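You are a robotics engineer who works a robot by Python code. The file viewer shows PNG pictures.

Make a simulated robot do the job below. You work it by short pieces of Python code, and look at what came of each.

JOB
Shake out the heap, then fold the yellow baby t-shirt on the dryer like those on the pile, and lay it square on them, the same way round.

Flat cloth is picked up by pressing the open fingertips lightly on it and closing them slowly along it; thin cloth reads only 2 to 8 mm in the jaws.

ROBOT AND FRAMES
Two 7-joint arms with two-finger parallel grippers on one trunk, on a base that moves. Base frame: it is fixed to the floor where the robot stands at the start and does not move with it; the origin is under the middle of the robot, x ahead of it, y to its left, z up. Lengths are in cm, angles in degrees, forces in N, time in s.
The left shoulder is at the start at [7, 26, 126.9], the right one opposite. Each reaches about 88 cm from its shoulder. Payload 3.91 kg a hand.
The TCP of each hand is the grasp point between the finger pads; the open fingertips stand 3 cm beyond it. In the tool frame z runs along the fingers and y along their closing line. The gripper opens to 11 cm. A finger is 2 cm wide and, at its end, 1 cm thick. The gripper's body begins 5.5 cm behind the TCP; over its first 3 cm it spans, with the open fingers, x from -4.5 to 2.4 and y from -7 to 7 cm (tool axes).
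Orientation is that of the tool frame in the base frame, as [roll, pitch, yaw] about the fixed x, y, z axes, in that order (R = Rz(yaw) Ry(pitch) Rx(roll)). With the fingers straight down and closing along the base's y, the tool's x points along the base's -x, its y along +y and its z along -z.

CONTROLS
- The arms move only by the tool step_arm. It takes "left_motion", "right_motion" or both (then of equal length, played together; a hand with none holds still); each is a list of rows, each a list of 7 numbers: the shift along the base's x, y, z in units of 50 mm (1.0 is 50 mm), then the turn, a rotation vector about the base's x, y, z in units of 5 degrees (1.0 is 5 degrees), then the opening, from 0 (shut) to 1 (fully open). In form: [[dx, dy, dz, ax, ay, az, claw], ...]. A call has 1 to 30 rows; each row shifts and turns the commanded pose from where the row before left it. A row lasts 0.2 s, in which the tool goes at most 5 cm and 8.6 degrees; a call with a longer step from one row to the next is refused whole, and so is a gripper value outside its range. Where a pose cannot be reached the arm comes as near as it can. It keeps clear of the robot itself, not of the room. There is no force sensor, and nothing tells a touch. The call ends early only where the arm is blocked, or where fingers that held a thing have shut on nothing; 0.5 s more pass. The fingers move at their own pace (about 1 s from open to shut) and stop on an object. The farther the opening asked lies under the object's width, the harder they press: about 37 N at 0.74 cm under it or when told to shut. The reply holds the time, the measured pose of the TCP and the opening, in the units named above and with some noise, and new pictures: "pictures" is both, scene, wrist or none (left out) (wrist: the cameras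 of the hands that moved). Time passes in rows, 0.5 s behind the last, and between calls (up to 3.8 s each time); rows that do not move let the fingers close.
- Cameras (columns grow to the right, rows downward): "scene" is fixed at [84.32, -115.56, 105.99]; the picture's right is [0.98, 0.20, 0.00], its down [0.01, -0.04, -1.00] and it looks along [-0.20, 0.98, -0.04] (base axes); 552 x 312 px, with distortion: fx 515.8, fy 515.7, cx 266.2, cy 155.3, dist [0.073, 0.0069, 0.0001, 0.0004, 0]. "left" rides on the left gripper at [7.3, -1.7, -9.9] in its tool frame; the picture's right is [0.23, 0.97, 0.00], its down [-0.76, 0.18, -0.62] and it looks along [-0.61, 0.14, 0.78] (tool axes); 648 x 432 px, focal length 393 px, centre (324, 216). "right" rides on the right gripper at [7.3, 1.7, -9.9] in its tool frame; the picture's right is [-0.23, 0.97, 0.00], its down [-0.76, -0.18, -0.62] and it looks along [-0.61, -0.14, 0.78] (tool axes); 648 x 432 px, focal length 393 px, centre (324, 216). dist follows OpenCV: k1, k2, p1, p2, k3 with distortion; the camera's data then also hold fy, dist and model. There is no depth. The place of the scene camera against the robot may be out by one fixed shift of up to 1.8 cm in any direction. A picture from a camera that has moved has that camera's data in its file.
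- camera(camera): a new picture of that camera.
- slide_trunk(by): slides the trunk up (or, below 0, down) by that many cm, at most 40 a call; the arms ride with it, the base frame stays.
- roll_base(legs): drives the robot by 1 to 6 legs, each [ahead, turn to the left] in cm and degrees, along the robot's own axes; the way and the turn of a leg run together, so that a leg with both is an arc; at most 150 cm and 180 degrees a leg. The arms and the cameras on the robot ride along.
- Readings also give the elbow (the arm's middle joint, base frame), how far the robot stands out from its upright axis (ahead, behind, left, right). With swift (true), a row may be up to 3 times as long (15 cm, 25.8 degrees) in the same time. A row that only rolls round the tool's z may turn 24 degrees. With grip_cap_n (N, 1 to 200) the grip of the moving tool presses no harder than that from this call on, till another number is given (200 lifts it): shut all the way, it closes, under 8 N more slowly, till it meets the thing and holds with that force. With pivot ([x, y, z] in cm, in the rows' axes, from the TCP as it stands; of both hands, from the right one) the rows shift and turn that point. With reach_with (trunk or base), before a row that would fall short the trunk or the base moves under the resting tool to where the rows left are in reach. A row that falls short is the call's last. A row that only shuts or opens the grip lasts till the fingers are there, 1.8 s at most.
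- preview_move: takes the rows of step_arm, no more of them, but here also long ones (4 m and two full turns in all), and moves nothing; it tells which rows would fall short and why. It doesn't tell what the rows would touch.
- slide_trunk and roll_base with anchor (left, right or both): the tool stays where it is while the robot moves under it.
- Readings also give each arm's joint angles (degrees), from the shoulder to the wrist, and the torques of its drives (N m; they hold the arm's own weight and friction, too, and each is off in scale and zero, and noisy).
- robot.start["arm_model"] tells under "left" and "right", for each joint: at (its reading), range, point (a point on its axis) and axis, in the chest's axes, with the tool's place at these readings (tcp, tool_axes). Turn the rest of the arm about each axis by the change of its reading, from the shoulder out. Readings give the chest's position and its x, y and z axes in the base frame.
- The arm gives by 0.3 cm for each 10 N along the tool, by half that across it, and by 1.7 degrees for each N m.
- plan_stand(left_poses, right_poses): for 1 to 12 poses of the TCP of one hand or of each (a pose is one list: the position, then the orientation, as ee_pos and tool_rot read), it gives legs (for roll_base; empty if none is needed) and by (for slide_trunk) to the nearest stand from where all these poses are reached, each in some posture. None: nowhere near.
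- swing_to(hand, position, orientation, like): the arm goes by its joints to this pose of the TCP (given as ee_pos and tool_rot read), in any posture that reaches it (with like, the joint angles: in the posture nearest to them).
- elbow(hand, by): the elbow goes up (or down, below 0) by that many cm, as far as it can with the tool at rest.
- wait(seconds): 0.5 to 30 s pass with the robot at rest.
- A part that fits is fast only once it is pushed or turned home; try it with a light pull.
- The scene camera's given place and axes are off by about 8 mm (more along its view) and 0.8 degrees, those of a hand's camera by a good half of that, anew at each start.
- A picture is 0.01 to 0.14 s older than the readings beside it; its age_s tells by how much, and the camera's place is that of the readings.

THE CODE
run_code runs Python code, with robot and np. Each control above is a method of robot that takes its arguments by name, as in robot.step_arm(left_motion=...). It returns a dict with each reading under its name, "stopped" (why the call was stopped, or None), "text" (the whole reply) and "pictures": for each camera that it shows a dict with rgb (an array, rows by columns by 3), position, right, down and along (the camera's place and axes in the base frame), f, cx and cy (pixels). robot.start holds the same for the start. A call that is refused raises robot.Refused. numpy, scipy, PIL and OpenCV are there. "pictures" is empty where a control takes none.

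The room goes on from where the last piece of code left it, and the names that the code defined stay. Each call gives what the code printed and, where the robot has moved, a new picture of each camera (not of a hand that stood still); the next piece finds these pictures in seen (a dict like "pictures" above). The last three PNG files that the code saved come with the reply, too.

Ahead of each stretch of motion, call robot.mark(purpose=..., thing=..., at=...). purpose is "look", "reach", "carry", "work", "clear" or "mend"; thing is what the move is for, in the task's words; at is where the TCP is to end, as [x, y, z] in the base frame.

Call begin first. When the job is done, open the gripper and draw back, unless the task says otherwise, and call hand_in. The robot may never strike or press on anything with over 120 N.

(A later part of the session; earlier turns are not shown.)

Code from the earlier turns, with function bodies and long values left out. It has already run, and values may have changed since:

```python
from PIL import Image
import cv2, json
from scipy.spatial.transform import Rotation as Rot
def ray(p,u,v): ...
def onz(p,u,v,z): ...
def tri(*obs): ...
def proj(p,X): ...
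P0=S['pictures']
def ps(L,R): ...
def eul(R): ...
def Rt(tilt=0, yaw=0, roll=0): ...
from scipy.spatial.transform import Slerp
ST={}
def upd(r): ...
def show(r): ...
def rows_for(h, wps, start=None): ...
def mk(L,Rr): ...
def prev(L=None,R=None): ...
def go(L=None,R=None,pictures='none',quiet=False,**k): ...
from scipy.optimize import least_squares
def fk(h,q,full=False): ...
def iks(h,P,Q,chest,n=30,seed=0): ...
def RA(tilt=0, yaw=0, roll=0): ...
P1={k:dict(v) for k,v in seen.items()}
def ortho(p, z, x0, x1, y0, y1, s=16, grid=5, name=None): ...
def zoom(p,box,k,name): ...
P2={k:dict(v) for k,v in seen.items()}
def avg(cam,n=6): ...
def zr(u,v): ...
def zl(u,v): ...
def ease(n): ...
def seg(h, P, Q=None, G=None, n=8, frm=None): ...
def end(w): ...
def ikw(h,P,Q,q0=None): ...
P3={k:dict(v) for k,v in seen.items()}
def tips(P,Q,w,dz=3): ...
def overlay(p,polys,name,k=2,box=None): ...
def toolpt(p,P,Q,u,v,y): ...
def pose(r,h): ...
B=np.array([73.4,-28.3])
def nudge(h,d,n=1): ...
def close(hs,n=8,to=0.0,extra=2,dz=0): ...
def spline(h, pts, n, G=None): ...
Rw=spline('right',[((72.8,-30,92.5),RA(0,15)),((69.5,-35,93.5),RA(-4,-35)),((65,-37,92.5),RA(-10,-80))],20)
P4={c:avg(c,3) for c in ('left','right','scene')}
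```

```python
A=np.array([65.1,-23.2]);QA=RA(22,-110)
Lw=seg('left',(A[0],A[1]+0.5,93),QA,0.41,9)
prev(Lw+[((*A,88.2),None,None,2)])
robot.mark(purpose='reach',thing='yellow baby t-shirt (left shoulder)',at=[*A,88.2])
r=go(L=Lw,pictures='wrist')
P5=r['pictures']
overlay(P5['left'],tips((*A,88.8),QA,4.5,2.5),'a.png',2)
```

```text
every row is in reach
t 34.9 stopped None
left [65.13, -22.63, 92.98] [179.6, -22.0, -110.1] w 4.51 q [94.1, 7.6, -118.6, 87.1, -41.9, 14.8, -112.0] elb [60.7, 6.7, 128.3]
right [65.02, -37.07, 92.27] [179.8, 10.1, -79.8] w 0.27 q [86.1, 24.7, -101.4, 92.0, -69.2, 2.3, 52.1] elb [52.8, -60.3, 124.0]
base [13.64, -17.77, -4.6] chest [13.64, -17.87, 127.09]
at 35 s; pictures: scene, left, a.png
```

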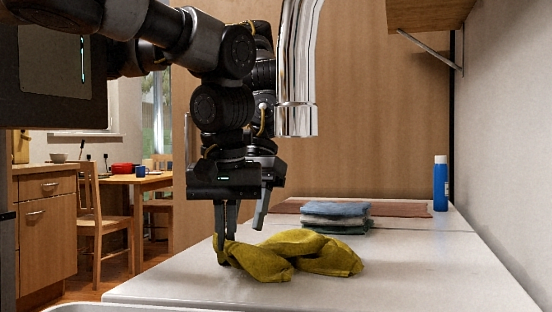

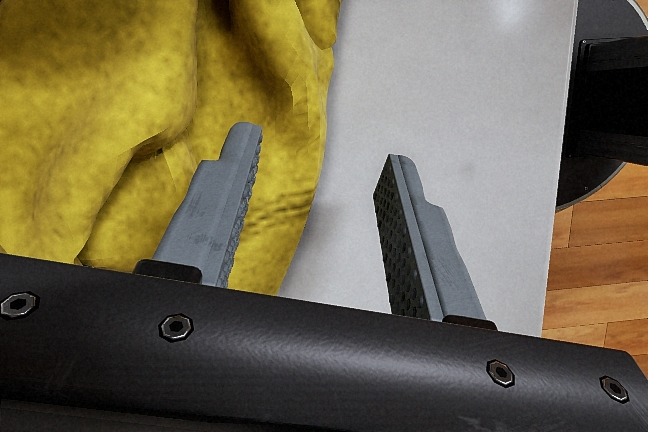

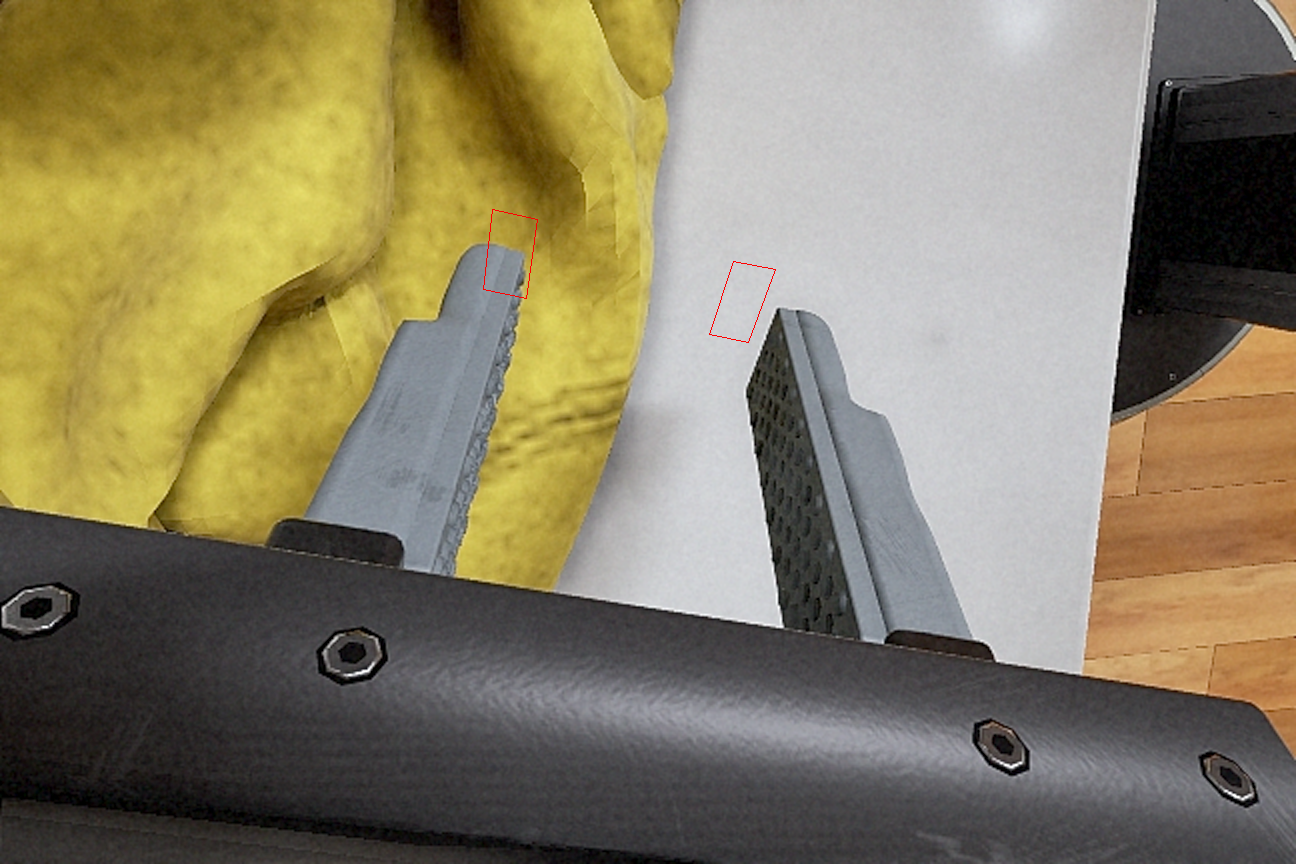

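```python
A=np.array([65.6,-22.8])
robot.mark(purpose='reach',thing='yellow baby t-shirt (left shoulder)',at=[*A,88.1])
r=go(L=seg('left',(*A,88.1),QA,None,5),quiet=True);print(r['left_ee_pos'],r['left_joint torques'])
robot.mark(purpose='work',thing='yellow baby t-shirt (left shoulder)',at=[*A,88.1])
r=close(['left'],n=8,dz=-0.1 if r['left_ee_pos'][2]>88.2 else -0.3)
```

```text
[65.58, -22.88, 88.39] [12.07, 1.22, 3.34, -1.39, 0.43, -0.02, 0.2]
left [65.72, -22.94, 88.4] 0.57 [10.94, 0.51, 3.0, -1.68, -0.35, 0.21, 0.17]
None
at 44 s; pictures: scene, left
```

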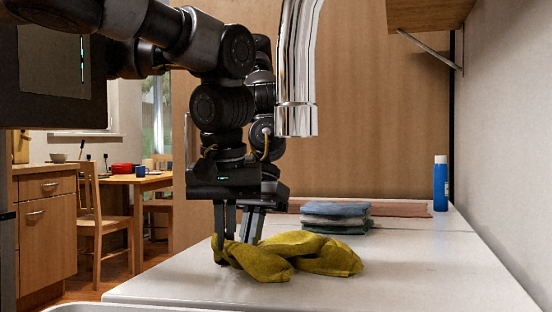

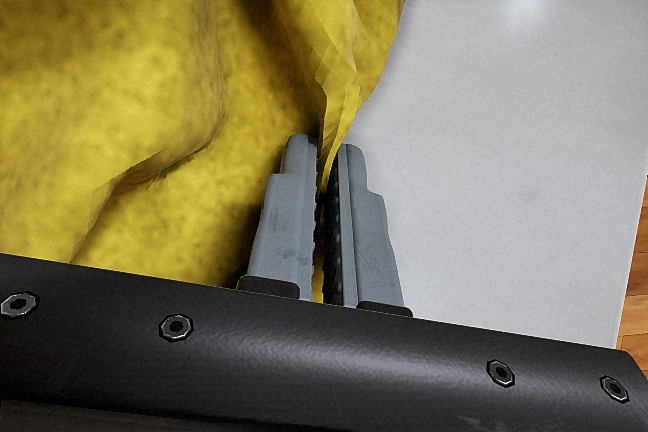

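```python
TH=-5.0
U=np.array([np.cos(np.radians(TH)),np.sin(np.radians(TH)),0]);V=np.array([-U[1],U[0],0]);O=np.array([68,-25.5,0.])
def W(u,v,z): return O+u*U+v*V+np.array([0,0,z])
def toW(P): d=np.array(P,float)-O;return np.array([d@U,d@V,d[2]])
QL=RA(20,-90+TH);QR=RA(-12,-90+TH)
Lw=spline('left',[(W(-1,5.5,98),RA(21,-102)),(W(0,9.6,126),QL)],18)
Rw=spline('right',[(W(-1,-11,99),RA(-11,-87)),(W(0,-9.3,126),QR)],18)
prev(Lw,Rw)
robot.mark(purpose='work',thing='yellow baby t-shirt (lift to shake out)',at=list(W(0,9.6,126)))
r=go(Lw,Rw)
```

```text
every row is in reach
t 48.3 stopped None
left [68.55, -16.17, 125.72] [180.0, -20.4, -95.6] w 0.35 q [127.6, 16.5, -108.6, 87.2, -60.6, 42.1, -98.7] elb [53.3, 12.9, 148.8]
right [67.11, -34.51, 126.1] [-179.9, 12.7, -94.8] w 0.27 q [130.6, 18.0, -112.0, 86.8, -69.7, 43.3, 73.2] elb [46.4, -55.7, 150.0]
base [13.64, -17.77, -4.6] chest [13.6, -17.92, 126.89]
at 48 s; pictures: scene, right, left
```

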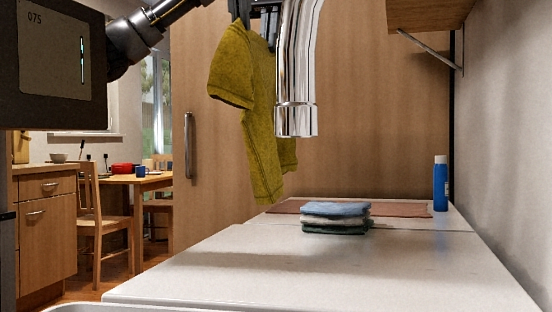

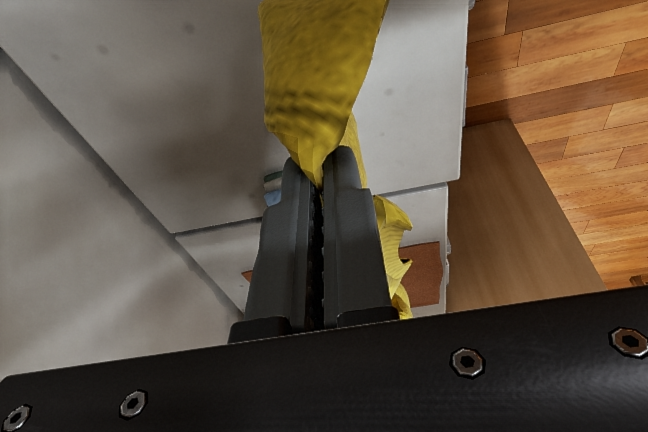

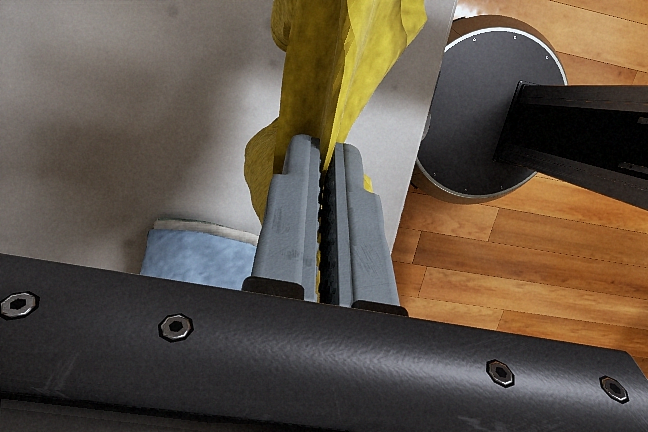

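```python
P6={c:avg(c,4) for c in ('left','right','scene')}
overlay(P6['scene'],[],'a.png',5,(180,0,340,220))
overlay(P6['left'],[],'b.png',4,(220,0,460,260))
overlay(P6['right'],[],'c.png',3,(220,0,460,340))
```

```text
at 50 s; pictures: a.png, b.png, c.png
```

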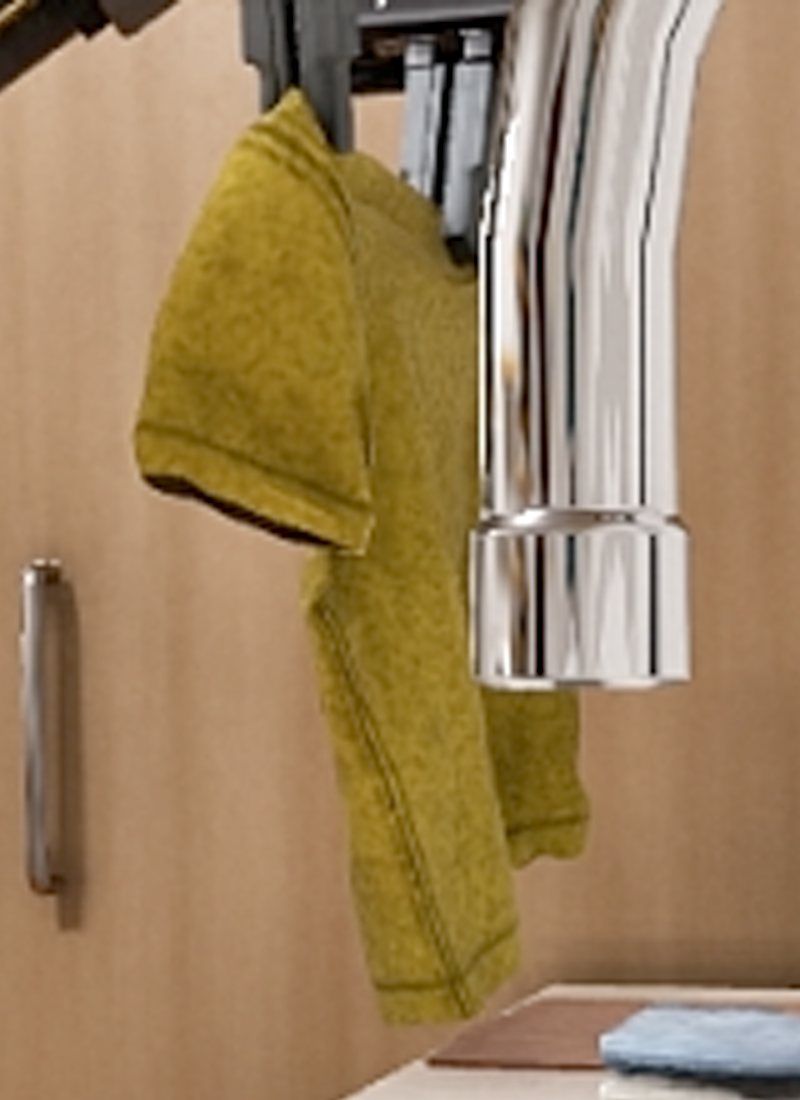

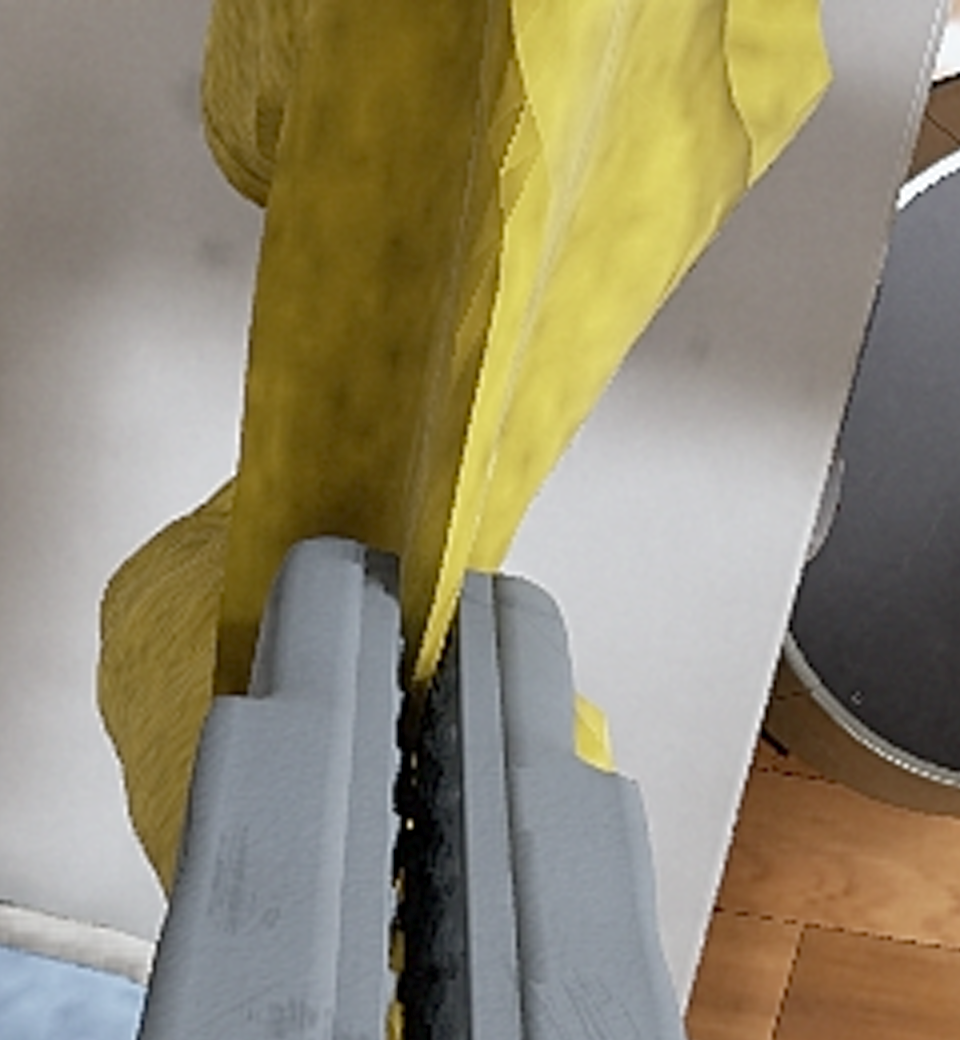

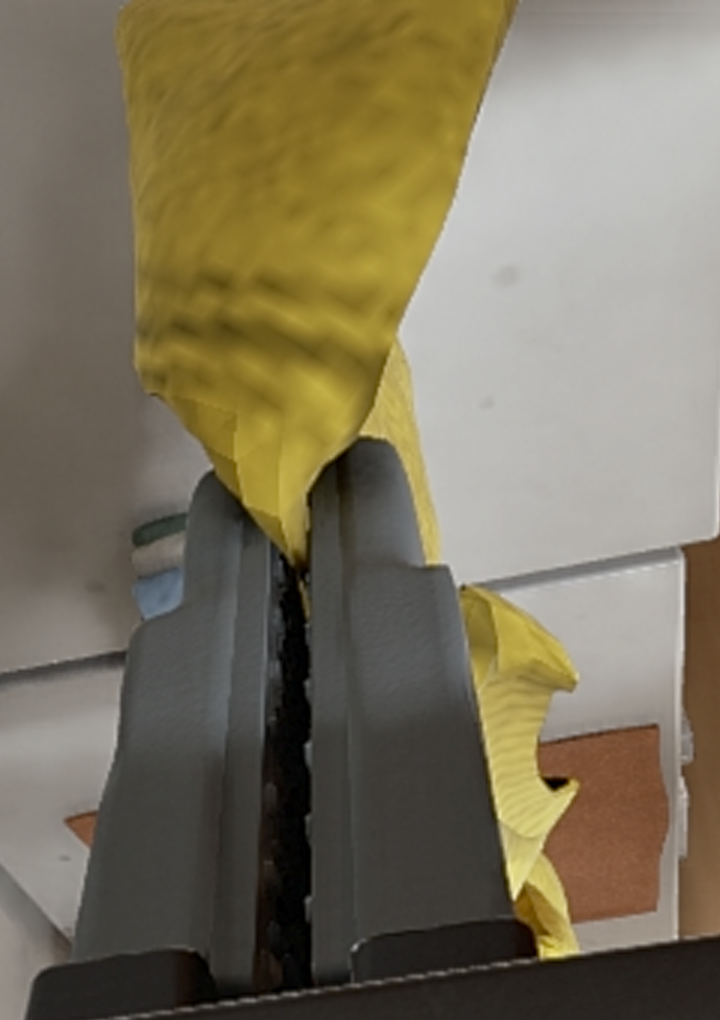

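```python
obs=[(P6['left'],u,v) for u,v in [(490,26),(567,80),(445,50),(480,199),(420,170),(536,175)]]+[(P3['left'],u,v) for u,v in [(460,126),(500,135),(537,163),(440,298),(480,305)]]
def f(x):
    return [np.linalg.norm(onz(p,u,v,x[0])[:2]-x[1:3])-x[3] for p,u,v in obs]+[(x[1]-13.6)*1,(x[2]+17.8)*1]
s=least_squares(f,[25,13.6,-17.8,27]);print(s.x.round(1),s.fun.round(1))
# door handle
print('handle',tri((P1['right'],541,276),(P0['left'],113,5)))
for z in (30,40,50,60): print(z,onz(P1['right'],535,277,z).round(1),onz(P1['right'],430,267,z).round(1))
# scene camera correction from known fingertip
sc=P6['scene']
for h in ('left','right'):
    print(h,proj(sc,ST[h]['p']+ST[h]['R']@np.array([0,0,3])))
```

```text
[ 26.1  13.2 -17.   23.7] [ 0.6  0.6 -0.5  0.2 -0.1  0.6  0.1 -0.8 -0.6  0.3 -0.5 -0.4  0.8]
handle (array([ 42.4 , -31.39,  64.15]), [0.2, 0.2])
30 [ 38.7 -41.9  30. ] [ 44.6 -19.1  30. ]
40 [ 39.7 -38.6  40. ] [ 45.1 -18.2  40. ]
50 [ 40.8 -35.4  50. ] [ 45.6 -17.2  50. ]
60 [ 41.9 -32.1  60. ] [ 46.  -16.3  60. ]
left [[285.6081115   45.53005126]]
right [[261.13570245  26.49931887]]
at 50 s; pictures: none, as the robot has not moved
```

```python
robot.mark(purpose='work',thing='yellow baby t-shirt (shake out)',at=list(W(0,9.1,126)))
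seq=[(0,2.0),(0,0),(-3,-6),(0,0),(5,7),(0,0),(-5,-7),(0,0),(5,7),(0,0),(-5,-7),(0,0),(2,3),(1,1),(0,0),(0,0),(0,0)]
def shake_rows(sg):
    rows=[]
    for i,(du,dz) in enumerate(seq):
        d=du*U+np.array([0,0,dz])+(-sg*0.5*V if i==0 else 0)
        rows.append([*map(float,d/5),0,0,0,0])
    return rows
print(np.sum(seq,0))
r=robot.step_arm(left_motion=shake_rows(1),right_motion=shake_rows(-1),swift=True,pictures='none');upd(r);show(r)
```

```text
[0. 0.]
t 53.3 stopped None
left [68.66, -16.51, 125.66] [179.8, -20.2, -95.3] w 0.35 q [128.3, 15.7, -110.2, 87.1, -58.7, 42.7, -97.6] elb [53.1, 12.4, 149.2]
right [67.25, -34.13, 126.02] [-180.0, 12.5, -95.2] w 0.27 q [132.0, 17.0, -115.0, 87.1, -66.2, 44.6, 75.2] elb [46.1, -55.1, 150.7]
base [13.64, -17.77, -4.6] chest [13.68, -17.91, 126.91]
at 53 s; pictures: scene, right, left
```

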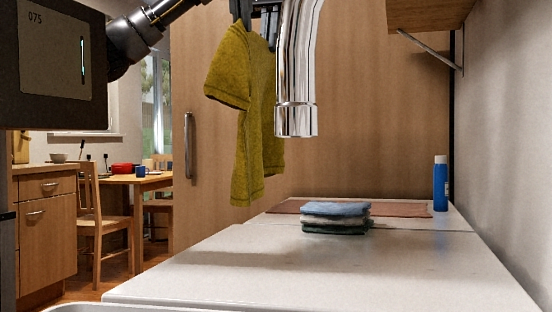

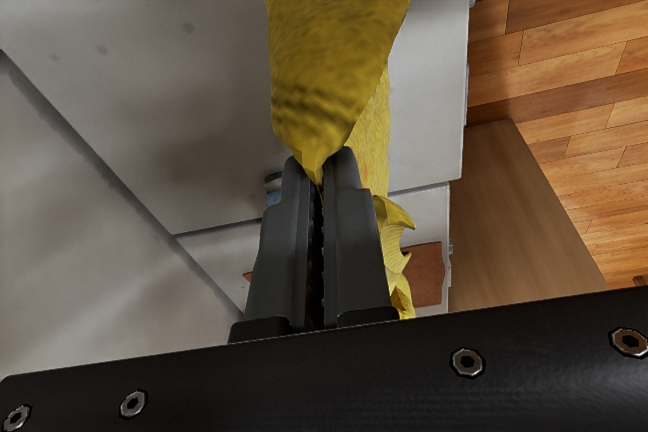

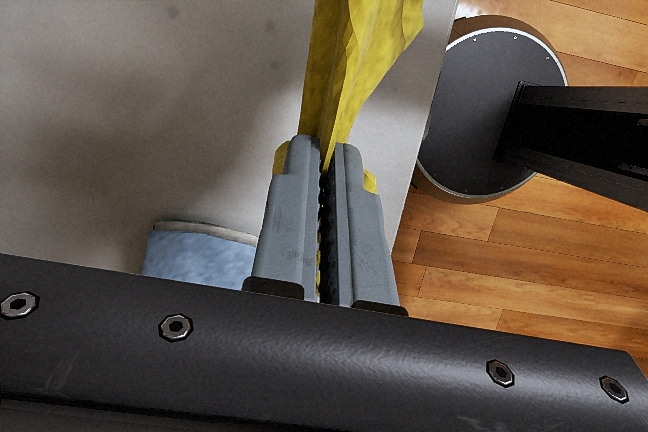

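```python
def enh(p,box,k,gam=0.8):
    a=p['rgb'][box[1]:box[3],box[0]:box[2]].astype(np.float32)
    a=cv2.resize(a,None,fx=k,fy=k,interpolation=cv2.INTER_CUBIC)
    lo,hi=np.percentile(a,1),np.percentile(a,99.5)
    return (255*np.clip((a-lo)/(hi-lo),0,1)**gam).astype(np.uint8)
def tile(ims,name):
    H=max(i.shape[0] for i in ims)
    Image.fromarray(np.hstack([np.pad(i,((0,H-i.shape[0]),(0,6),(0,0))) for i in ims])).save(name)
P7={c:avg(c,3) for c in ('left','right','scene')}
tile([enh(P7['left'],(300,0,440,150),5),enh(P7['right'],(360,180,430,330),5),enh(P7['scene'],(225,10,285,90),9)],'a.png')
tile([enh(P5['left'],(250,0,360,130),5),enh(P4['left'],(270,0,350,90),6),enh(P3['right'],(250,110,380,220),5)],'b.png')
tile([enh(P2['left'],(140,40,230,190),6),enh(P1['left'],(380,0,470,90),6),enh(P1['right'],(100,0,180,90),6)],'c.png')
```

```text
at 57 s; pictures: a.png, b.png, c.png
```

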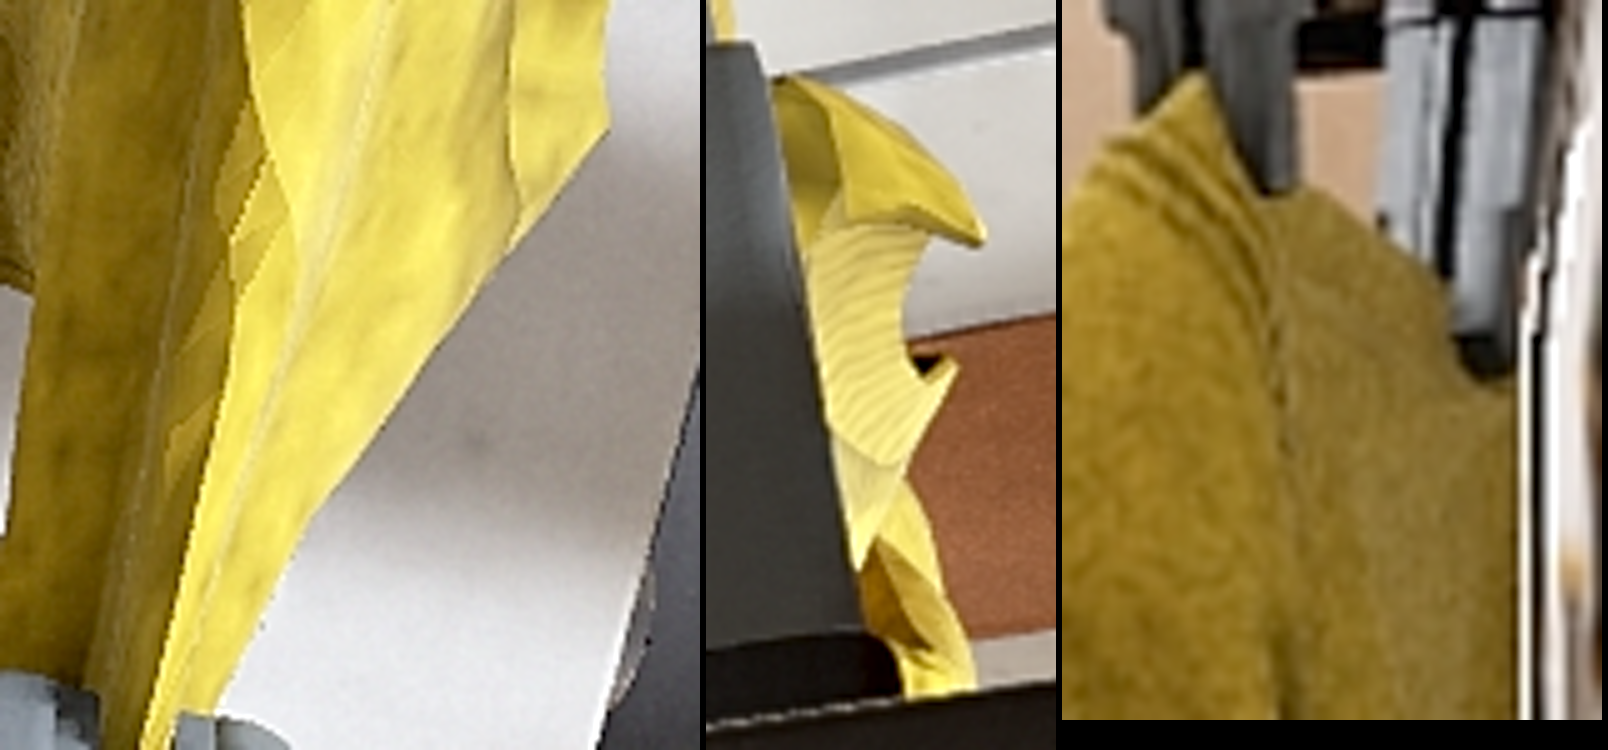

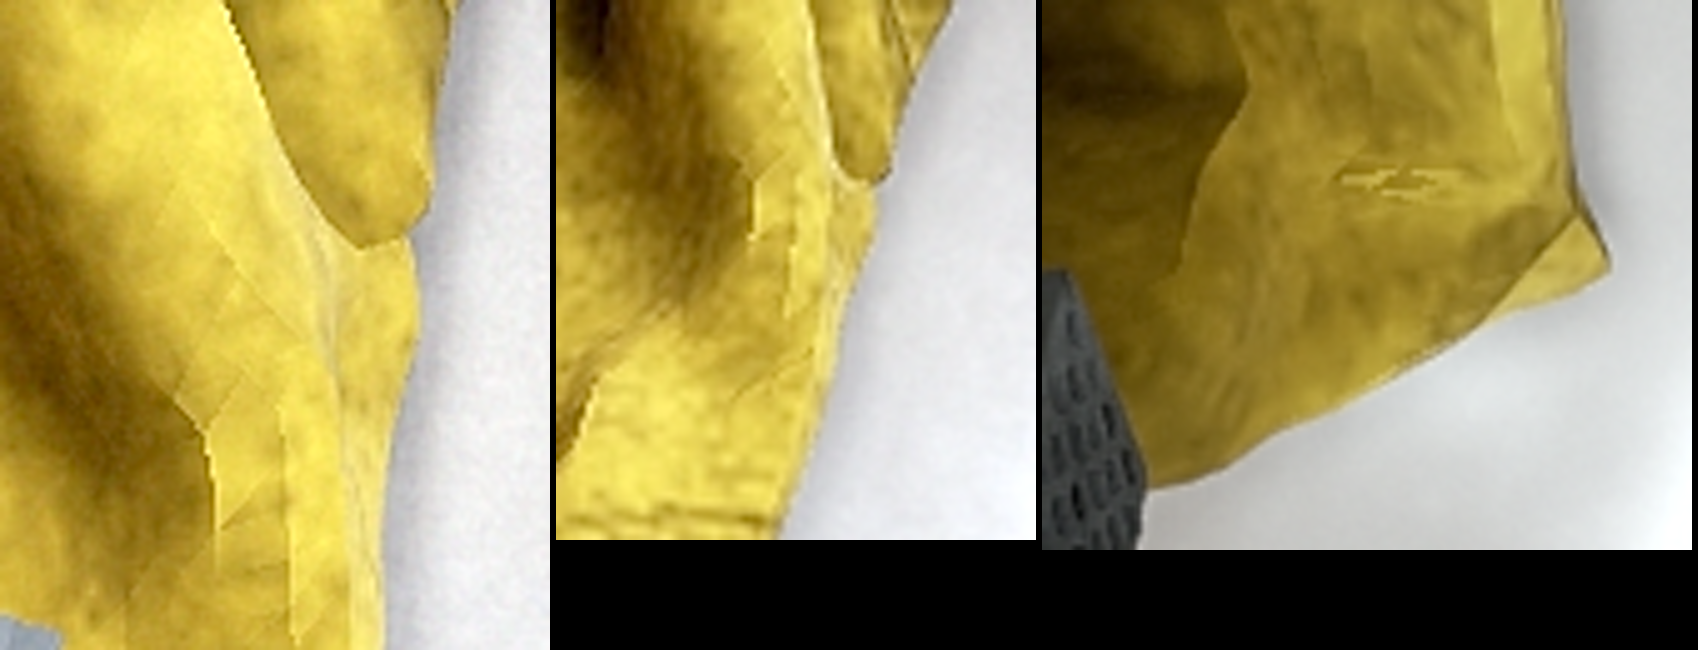

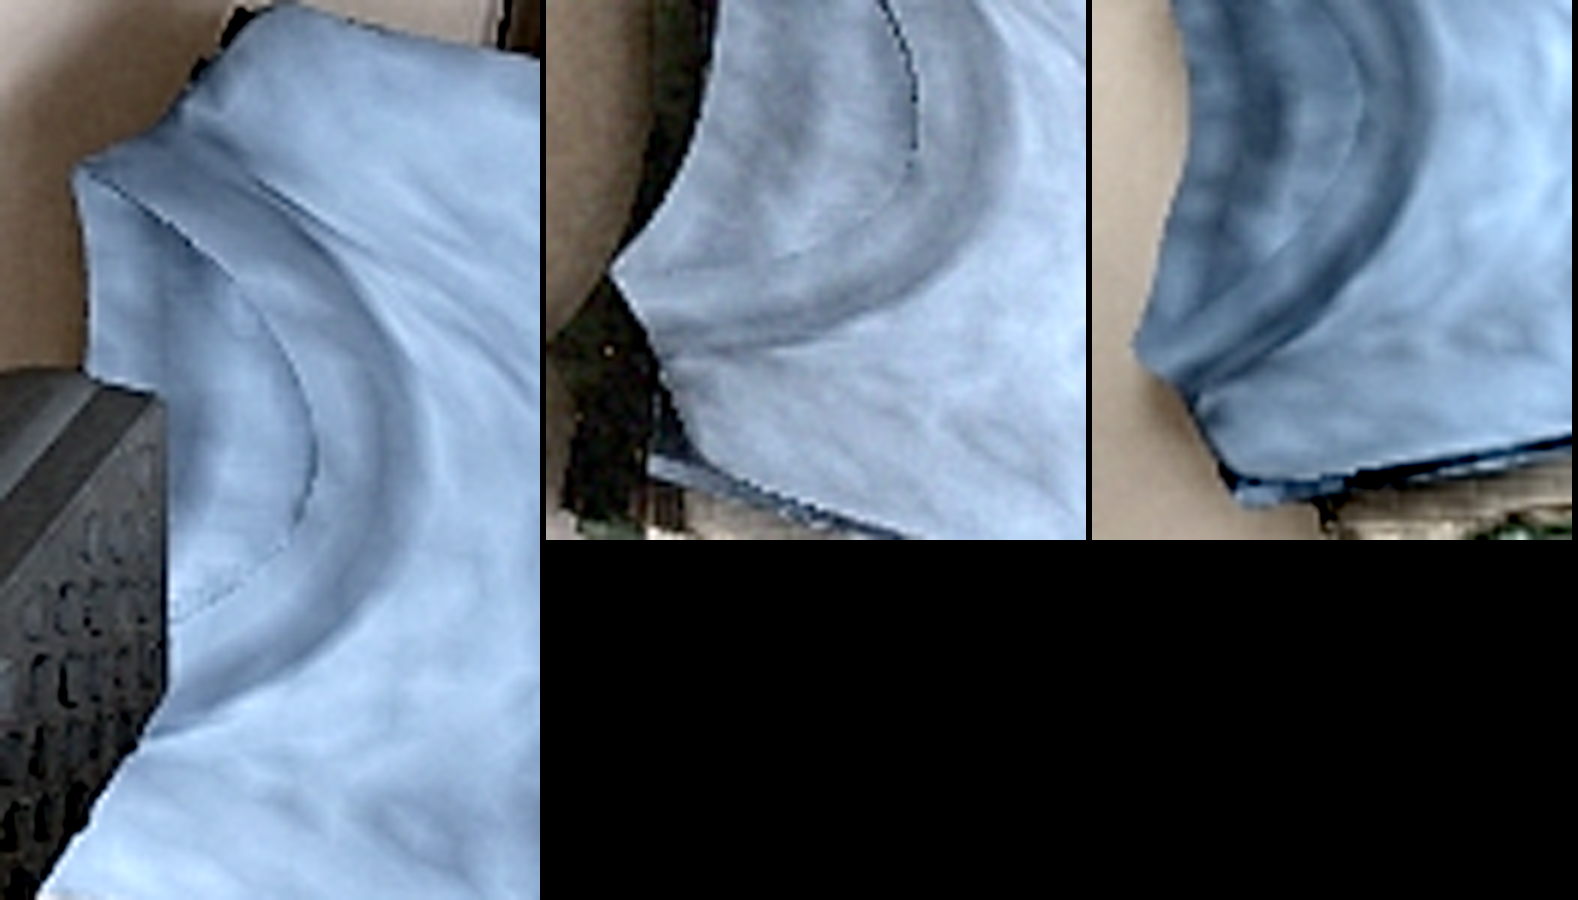

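```python
def RV(phi): return Rot.from_rotvec(-np.radians(phi)*V).as_matrix()
def tip(h): return ST[h]['p']+ST[h]['R']@np.array([0,0,3.])
print(toW(tip('left')),toW(tip('right')))
vL,vR=toW(tip('left'))[1]+2.5,toW(tip('right'))[1]+2.5
def both(u,z,phi):
    a,b=RV(phi)@QL,RV(phi)@QR
    return (W(u,vL,z)-a@np.array([0,0,3.]),a),(W(u,vR,z)-b@np.array([0,0,3.]),b)
keys=[(20,115.5,40),(17,112,40),(11,106,40),(3.5,99,40),(-4,93,38),(-9.5,89,36),(-12.3,86.6,35)]
KL=[both(*k)[0] for k in keys];KR=[both(*k)[1] for k in keys]
for a,b in zip(KL,KR): print(ikw('left',*a),ikw('right',*b))
prev([(p,Q,0,3) for p,Q in KL],[(p,Q,0,3) for p,Q in KR])
```

```text
[ -0.14193731   7.97749387 122.84453808] [ 7.27458208e-03 -8.01321217e+00  1.23091112e+02]
(array([ 107.,   19., -102.,   78.,  -49.,   -5., -126.]), 0.0, array([ 59.,  14., 137.])) (array([ 108.,   17., -101.,   77.,  -58.,  -10.,   57.]), 0.0, array([ 53., -55., 138.]))
(array([ 104.,   22., -100.,   87.,  -50.,  -13., -124.]), 0.0, array([ 59.,  16., 135.])) (array([ 106.,   19., -101.,   87.,  -58.,  -16.,   62.]), 0.0, array([ 53., -57., 136.]))
(array([  97.,   27.,  -98.,  102.,  -51.,  -26., -119.]), 0.0, array([ 59.,  19., 131.])) (array([ 102.,   22., -104.,  102.,  -58.,  -28.,   72.]), 0.0, array([ 53., -59., 134.]))
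(array([  87.,   29.,  -98.,  116.,  -52.,  -41., -114.]), 0.0, array([ 58.,  20., 125.])) (array([  97.,   22., -109.,  116.,  -60.,  -42.,   84.]), 0.0, array([ 54., -58., 130.]))
(array([  79.,   29., -101.,  125.,  -54.,  -53., -109.]), 0.0, array([ 58.,  20., 120.])) (array([  93.,   16., -118.,  125.,  -63.,  -52.,  101.]), 0.0, array([ 55., -55., 128.]))
(array([  73.,   27., -104.,  129.,  -55.,  -61., -105.]), 0.0, array([ 57.,  19., 116.])) (array([  91.,    7., -128.,  130.,  -66.,  -59.,  118.]), 0.0, array([ 56., -49., 126.]))
(array([  66.,   28., -102.,  130.,  -54.,  -66., -109.]), 0.0, array([ 55.,  20., 112.])) (array([  89.,    0., -134.,  130.,  -70.,  -63.,  130.]), 0.01, array([ 56., -45., 124.]))
every row is in reach
at 57 s; pictures: scene
```

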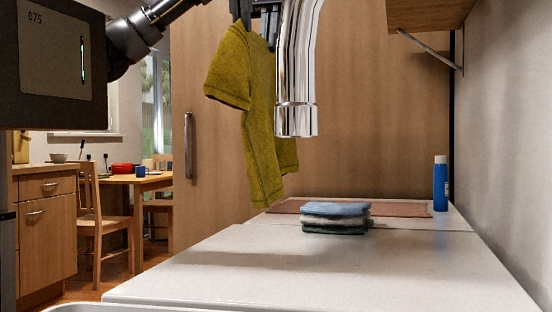

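```python
from scipy.interpolate import PchipInterpolator
def bipath(keys,n,fn=None):
    K=np.array(keys,float);d=np.r_[0,np.cumsum(np.linalg.norm(np.diff(K[:,:2],axis=0),axis=1))];f=PchipInterpolator(d/d[-1],K)
    out=[(fn or both)(*f(t)) for t in ease(n)]
    return [(a[0],a[1],None,1) for a,b in out],[(b[0],b[1],None,1) for a,b in out]
Lw,Rw=bipath([(0,123,0),(12,119.5,25),(19,116,38),(20,112.5,40)],16)
# blend in the small sideways shift
for i in range(len(Lw)):
    k=-2.5*(1-ease(16)[i])*V
    Lw[i]=(Lw[i][0]+k,)+Lw[i][1:];Rw[i]=(Rw[i][0]+k,)+Rw[i][1:]
robot.mark(purpose='work',thing='yellow baby t-shirt (lay it out flat)',at=list(Lw[-1][0]))
r=go(Lw,Rw)
```

```text
t 60.9 stopped None
left [87.06, -15.63, 114.64] [-138.5, -15.2, -108.1] w 0.35 q [112.7, 16.8, -119.8, 81.0, -35.2, -2.0, -117.3] elb [58.0, 12.9, 139.8]
right [85.54, -33.15, 114.78] [-139.7, 9.3, -87.0] w 0.27 q [115.3, 13.0, -122.3, 80.6, -41.5, -4.0, 67.7] elb [52.4, -53.2, 141.4]
base [13.64, -17.77, -4.6] chest [13.68, -17.9, 126.87]
at 61 s; pictures: scene, right, left
```

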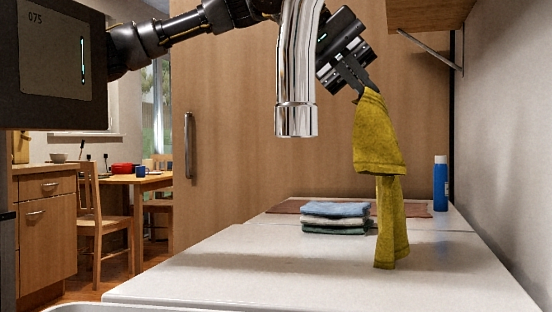

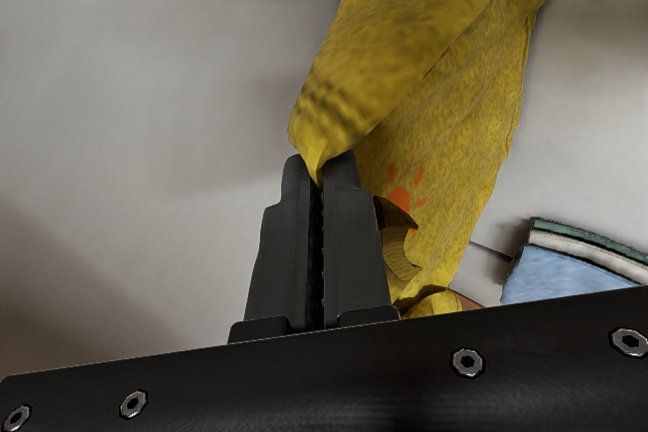

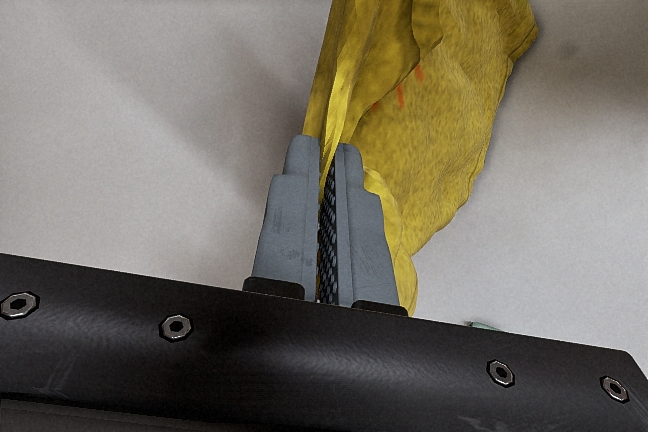

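```python
Lw,Rw=bipath([(20,112.5,40),(15,110.3,40),(9,105.3,41),(2,99,42),(-5,94,42),(-11.5,90.5,42)],20)
robot.mark(purpose='work',thing='yellow baby t-shirt (lay it out flat)',at=list(Lw[-1][0]))
r=go(Lw,Rw)
```

```text
t 65.8 stopped None
left [55.74, -12.76, 92.65] [-136.0, -14.7, -108.6] w 0.35 q [93.7, 4.4, -136.7, 135.1, -52.4, -73.7, -67.7] elb [60.6, 5.1, 127.1]
right [54.68, -30.39, 92.85] [-137.4, 8.7, -87.2] w 0.27 q [97.0, -18.9, -146.5, 135.1, -83.5, -63.8, 167.0] elb [54.8, -33.4, 128.6]
base [13.64, -17.77, -4.6] chest [13.67, -17.71, 126.91]
at 66 s; pictures: scene, right, left
```

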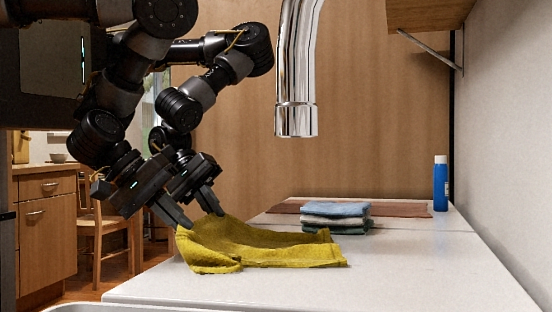

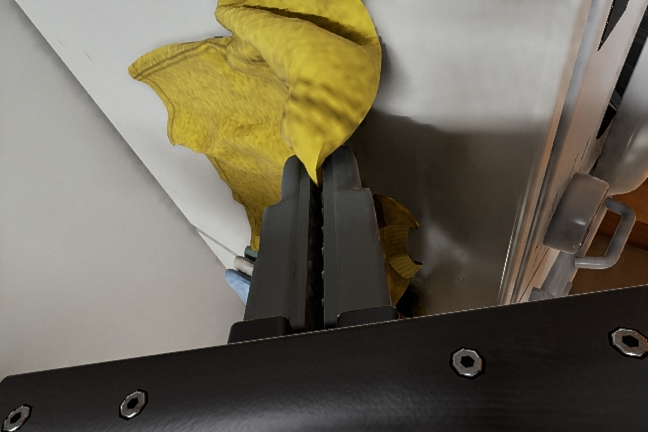

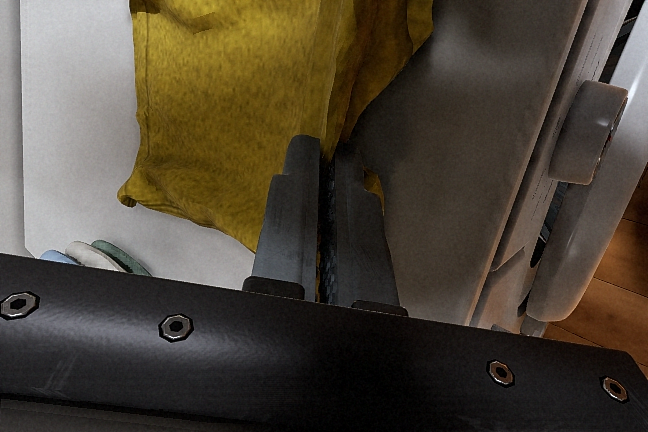

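```python
P8={c:avg(c,3) for c in ('left','right','scene')}
tile([enh(P8['scene'],(150,180,370,290),6)],'a.png')
tile([enh(P8['right'],(110,0,460,330),3,0.6)],'b.png')
tile([enh(P8['left'],(100,0,460,300),3,0.6)],'c.png')
```

```text
at 66 s; pictures: a.png, b.png, c.png
```

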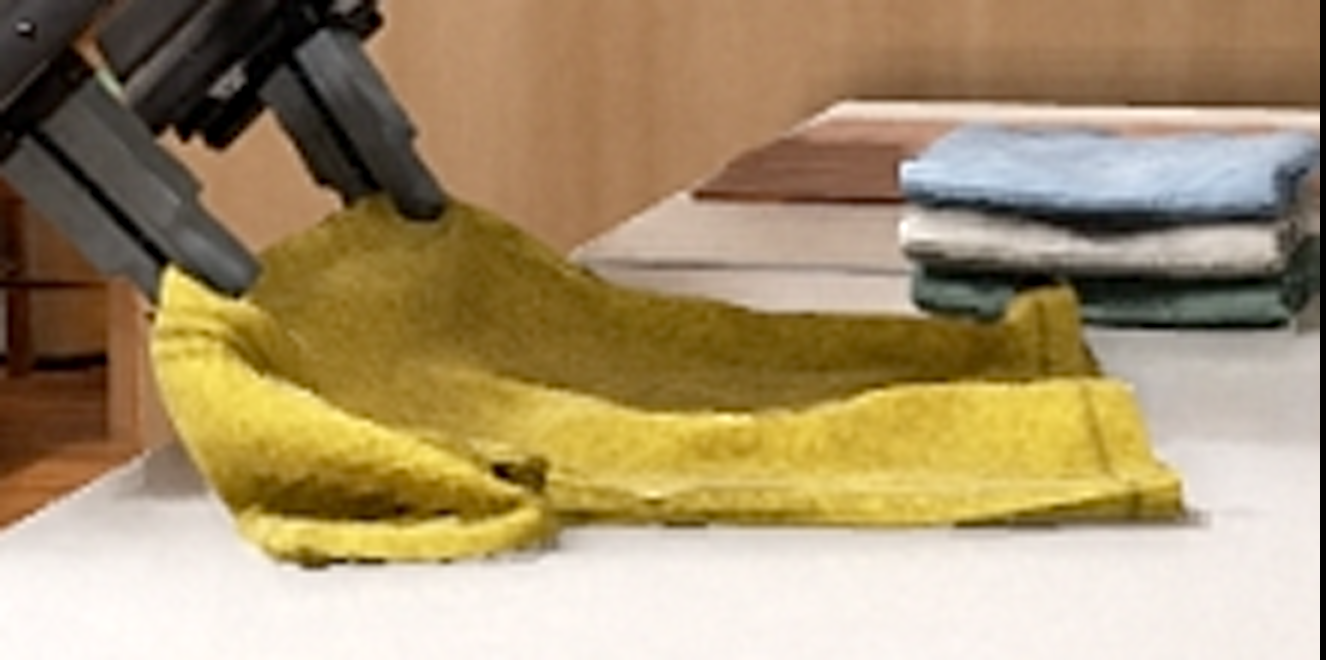

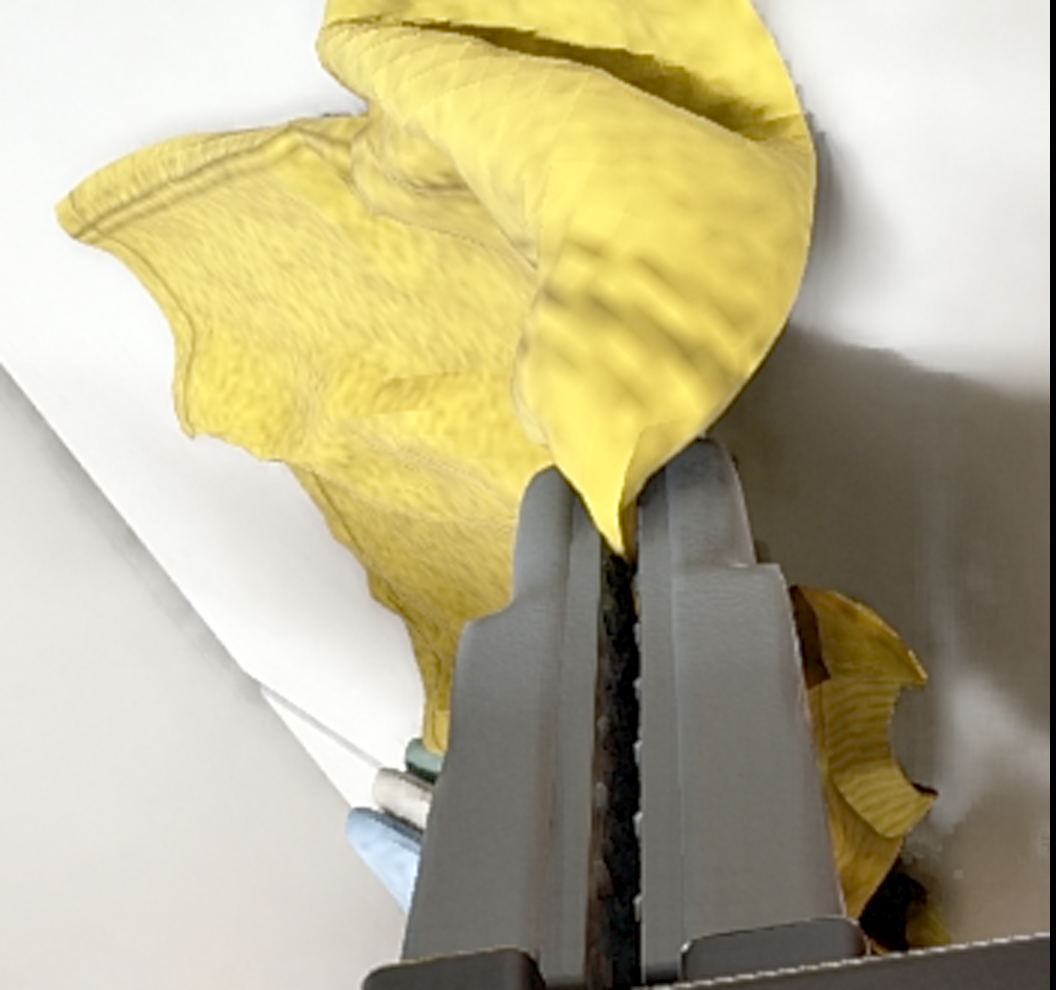

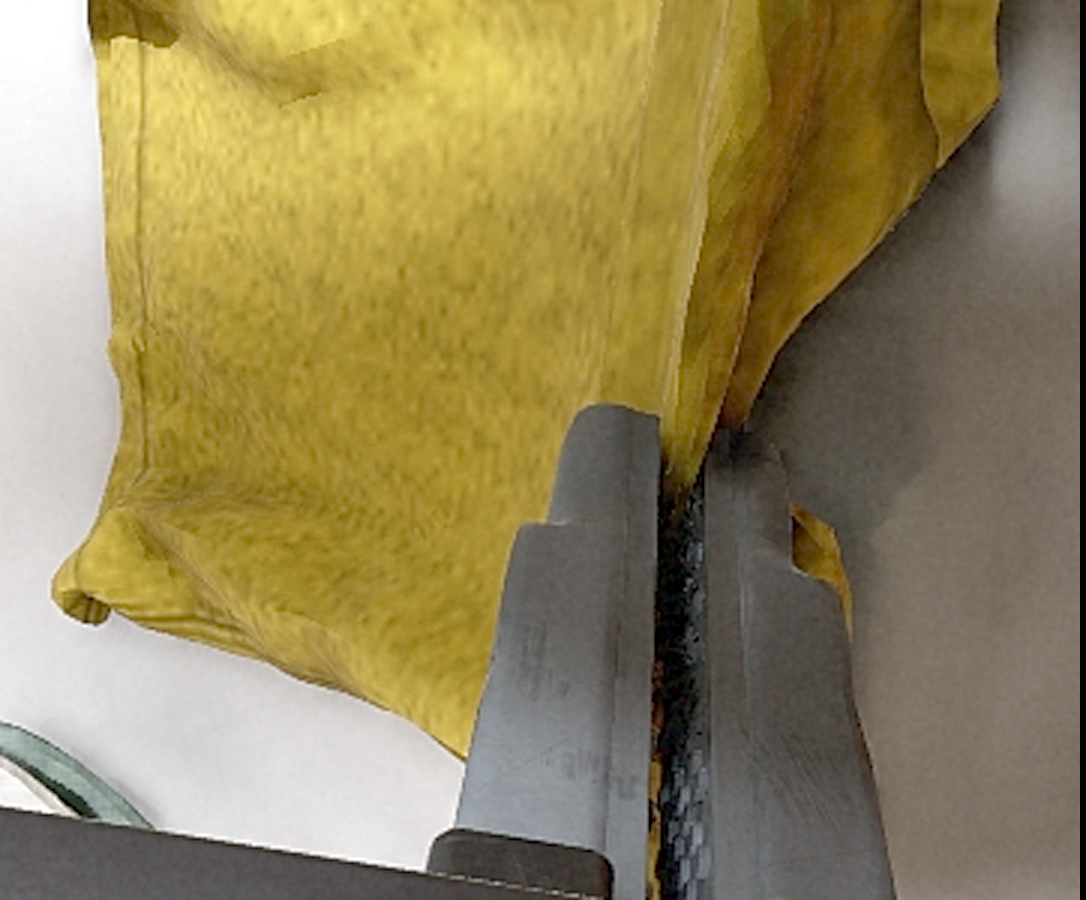

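```python
Lw,Rw=bipath([(-11.5,90.5,42),(-12.8,88.8,26),(-13.0,86.4,14)],9)
prev(Lw,Rw)
robot.mark(purpose='work',thing='yellow baby t-shirt (lay it out flat)',at=list(Lw[-1][0]))
r=go(Lw,Rw)
```

```text
every row is in reach
t 68.5 stopped None
left [55.36, -12.93, 89.1] [-165.0, -19.3, -100.0] w 0.35 q [85.4, 23.6, -117.4, 124.3, -45.6, -34.2, -94.9] elb [59.2, 17.1, 122.7]
right [53.85, -30.51, 89.32] [-165.6, 11.8, -92.0] w 0.27 q [90.9, 16.1, -122.1, 124.5, -52.5, -33.0, 98.6] elb [54.8, -55.4, 125.8]
base [13.64, -17.77, -4.6] chest [13.66, -17.89, 126.92]
at 69 s; pictures: scene, right, left
```

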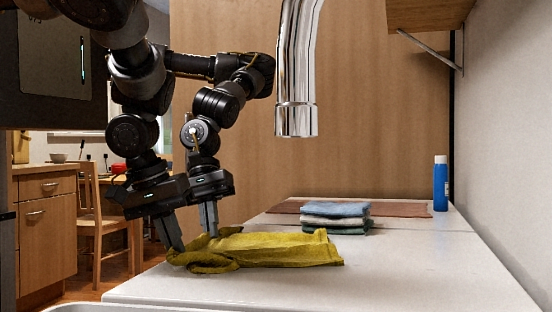

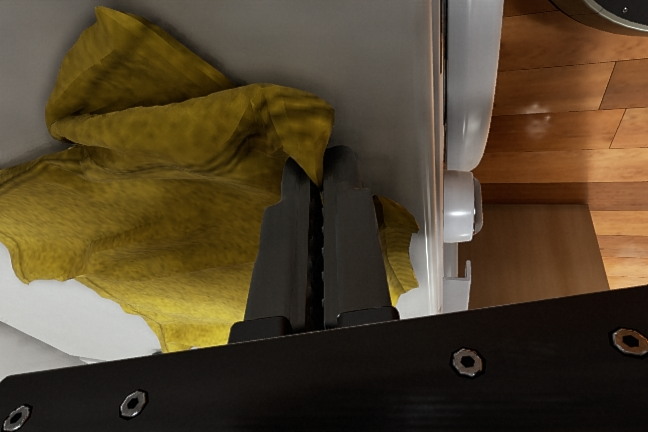

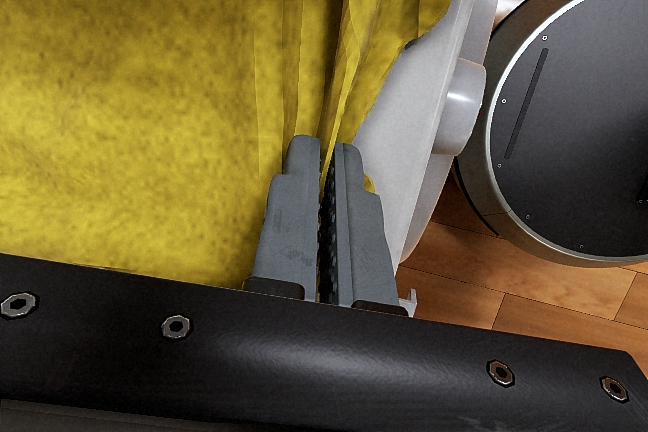

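```python
robot.mark(purpose='clear',thing='yellow baby t-shirt',at=list(W(-6,14,112)))
pl,pr=ST['left']['p'],ST['right']['p']
Lw=[(None,None,0.18,2),(pl+[0,0,0.5],None,0.34,2),(pl+[-0.5,0.5,5],None,0.36,3)]
Rw=[(None,None,0.18,2),(pr+[0,0,0.5],None,0.34,2),(pr+[-0.5,-0.5,5],None,0.36,3)]
fl=dict(p=Lw[-1][0],R=ST['left']['R'],g=0.36);fr=dict(p=Rw[-1][0],R=ST['right']['R'],g=0.36)
Lw+=seg('left',W(-6,14,112),RA(42,TH),1,16,fl);Rw+=seg('right',W(-6,-9,112),RA(42,TH),1,16,fr)
prev(Lw,Rw)
r=go(Lw,Rw)
```

```text
every row is in reach
t 78.9 stopped None
left [63.28, -10.86, 111.97] [-180.0, -41.7, -5.1] w 10.99 q [127.1, 4.4, -120.5, 135.3, -70.3, -25.1, 37.5] elb [53.9, 5.1, 148.5]
right [61.17, -34.11, 111.93] [-179.8, -42.4, -5.0] w 10.99 q [127.3, 5.1, -121.6, 137.0, -70.7, -26.5, 39.0] elb [49.4, -47.7, 148.6]
base [13.64, -17.77, -4.6] chest [13.65, -17.89, 126.9]
at 79 s; pictures: scene, right, left
```

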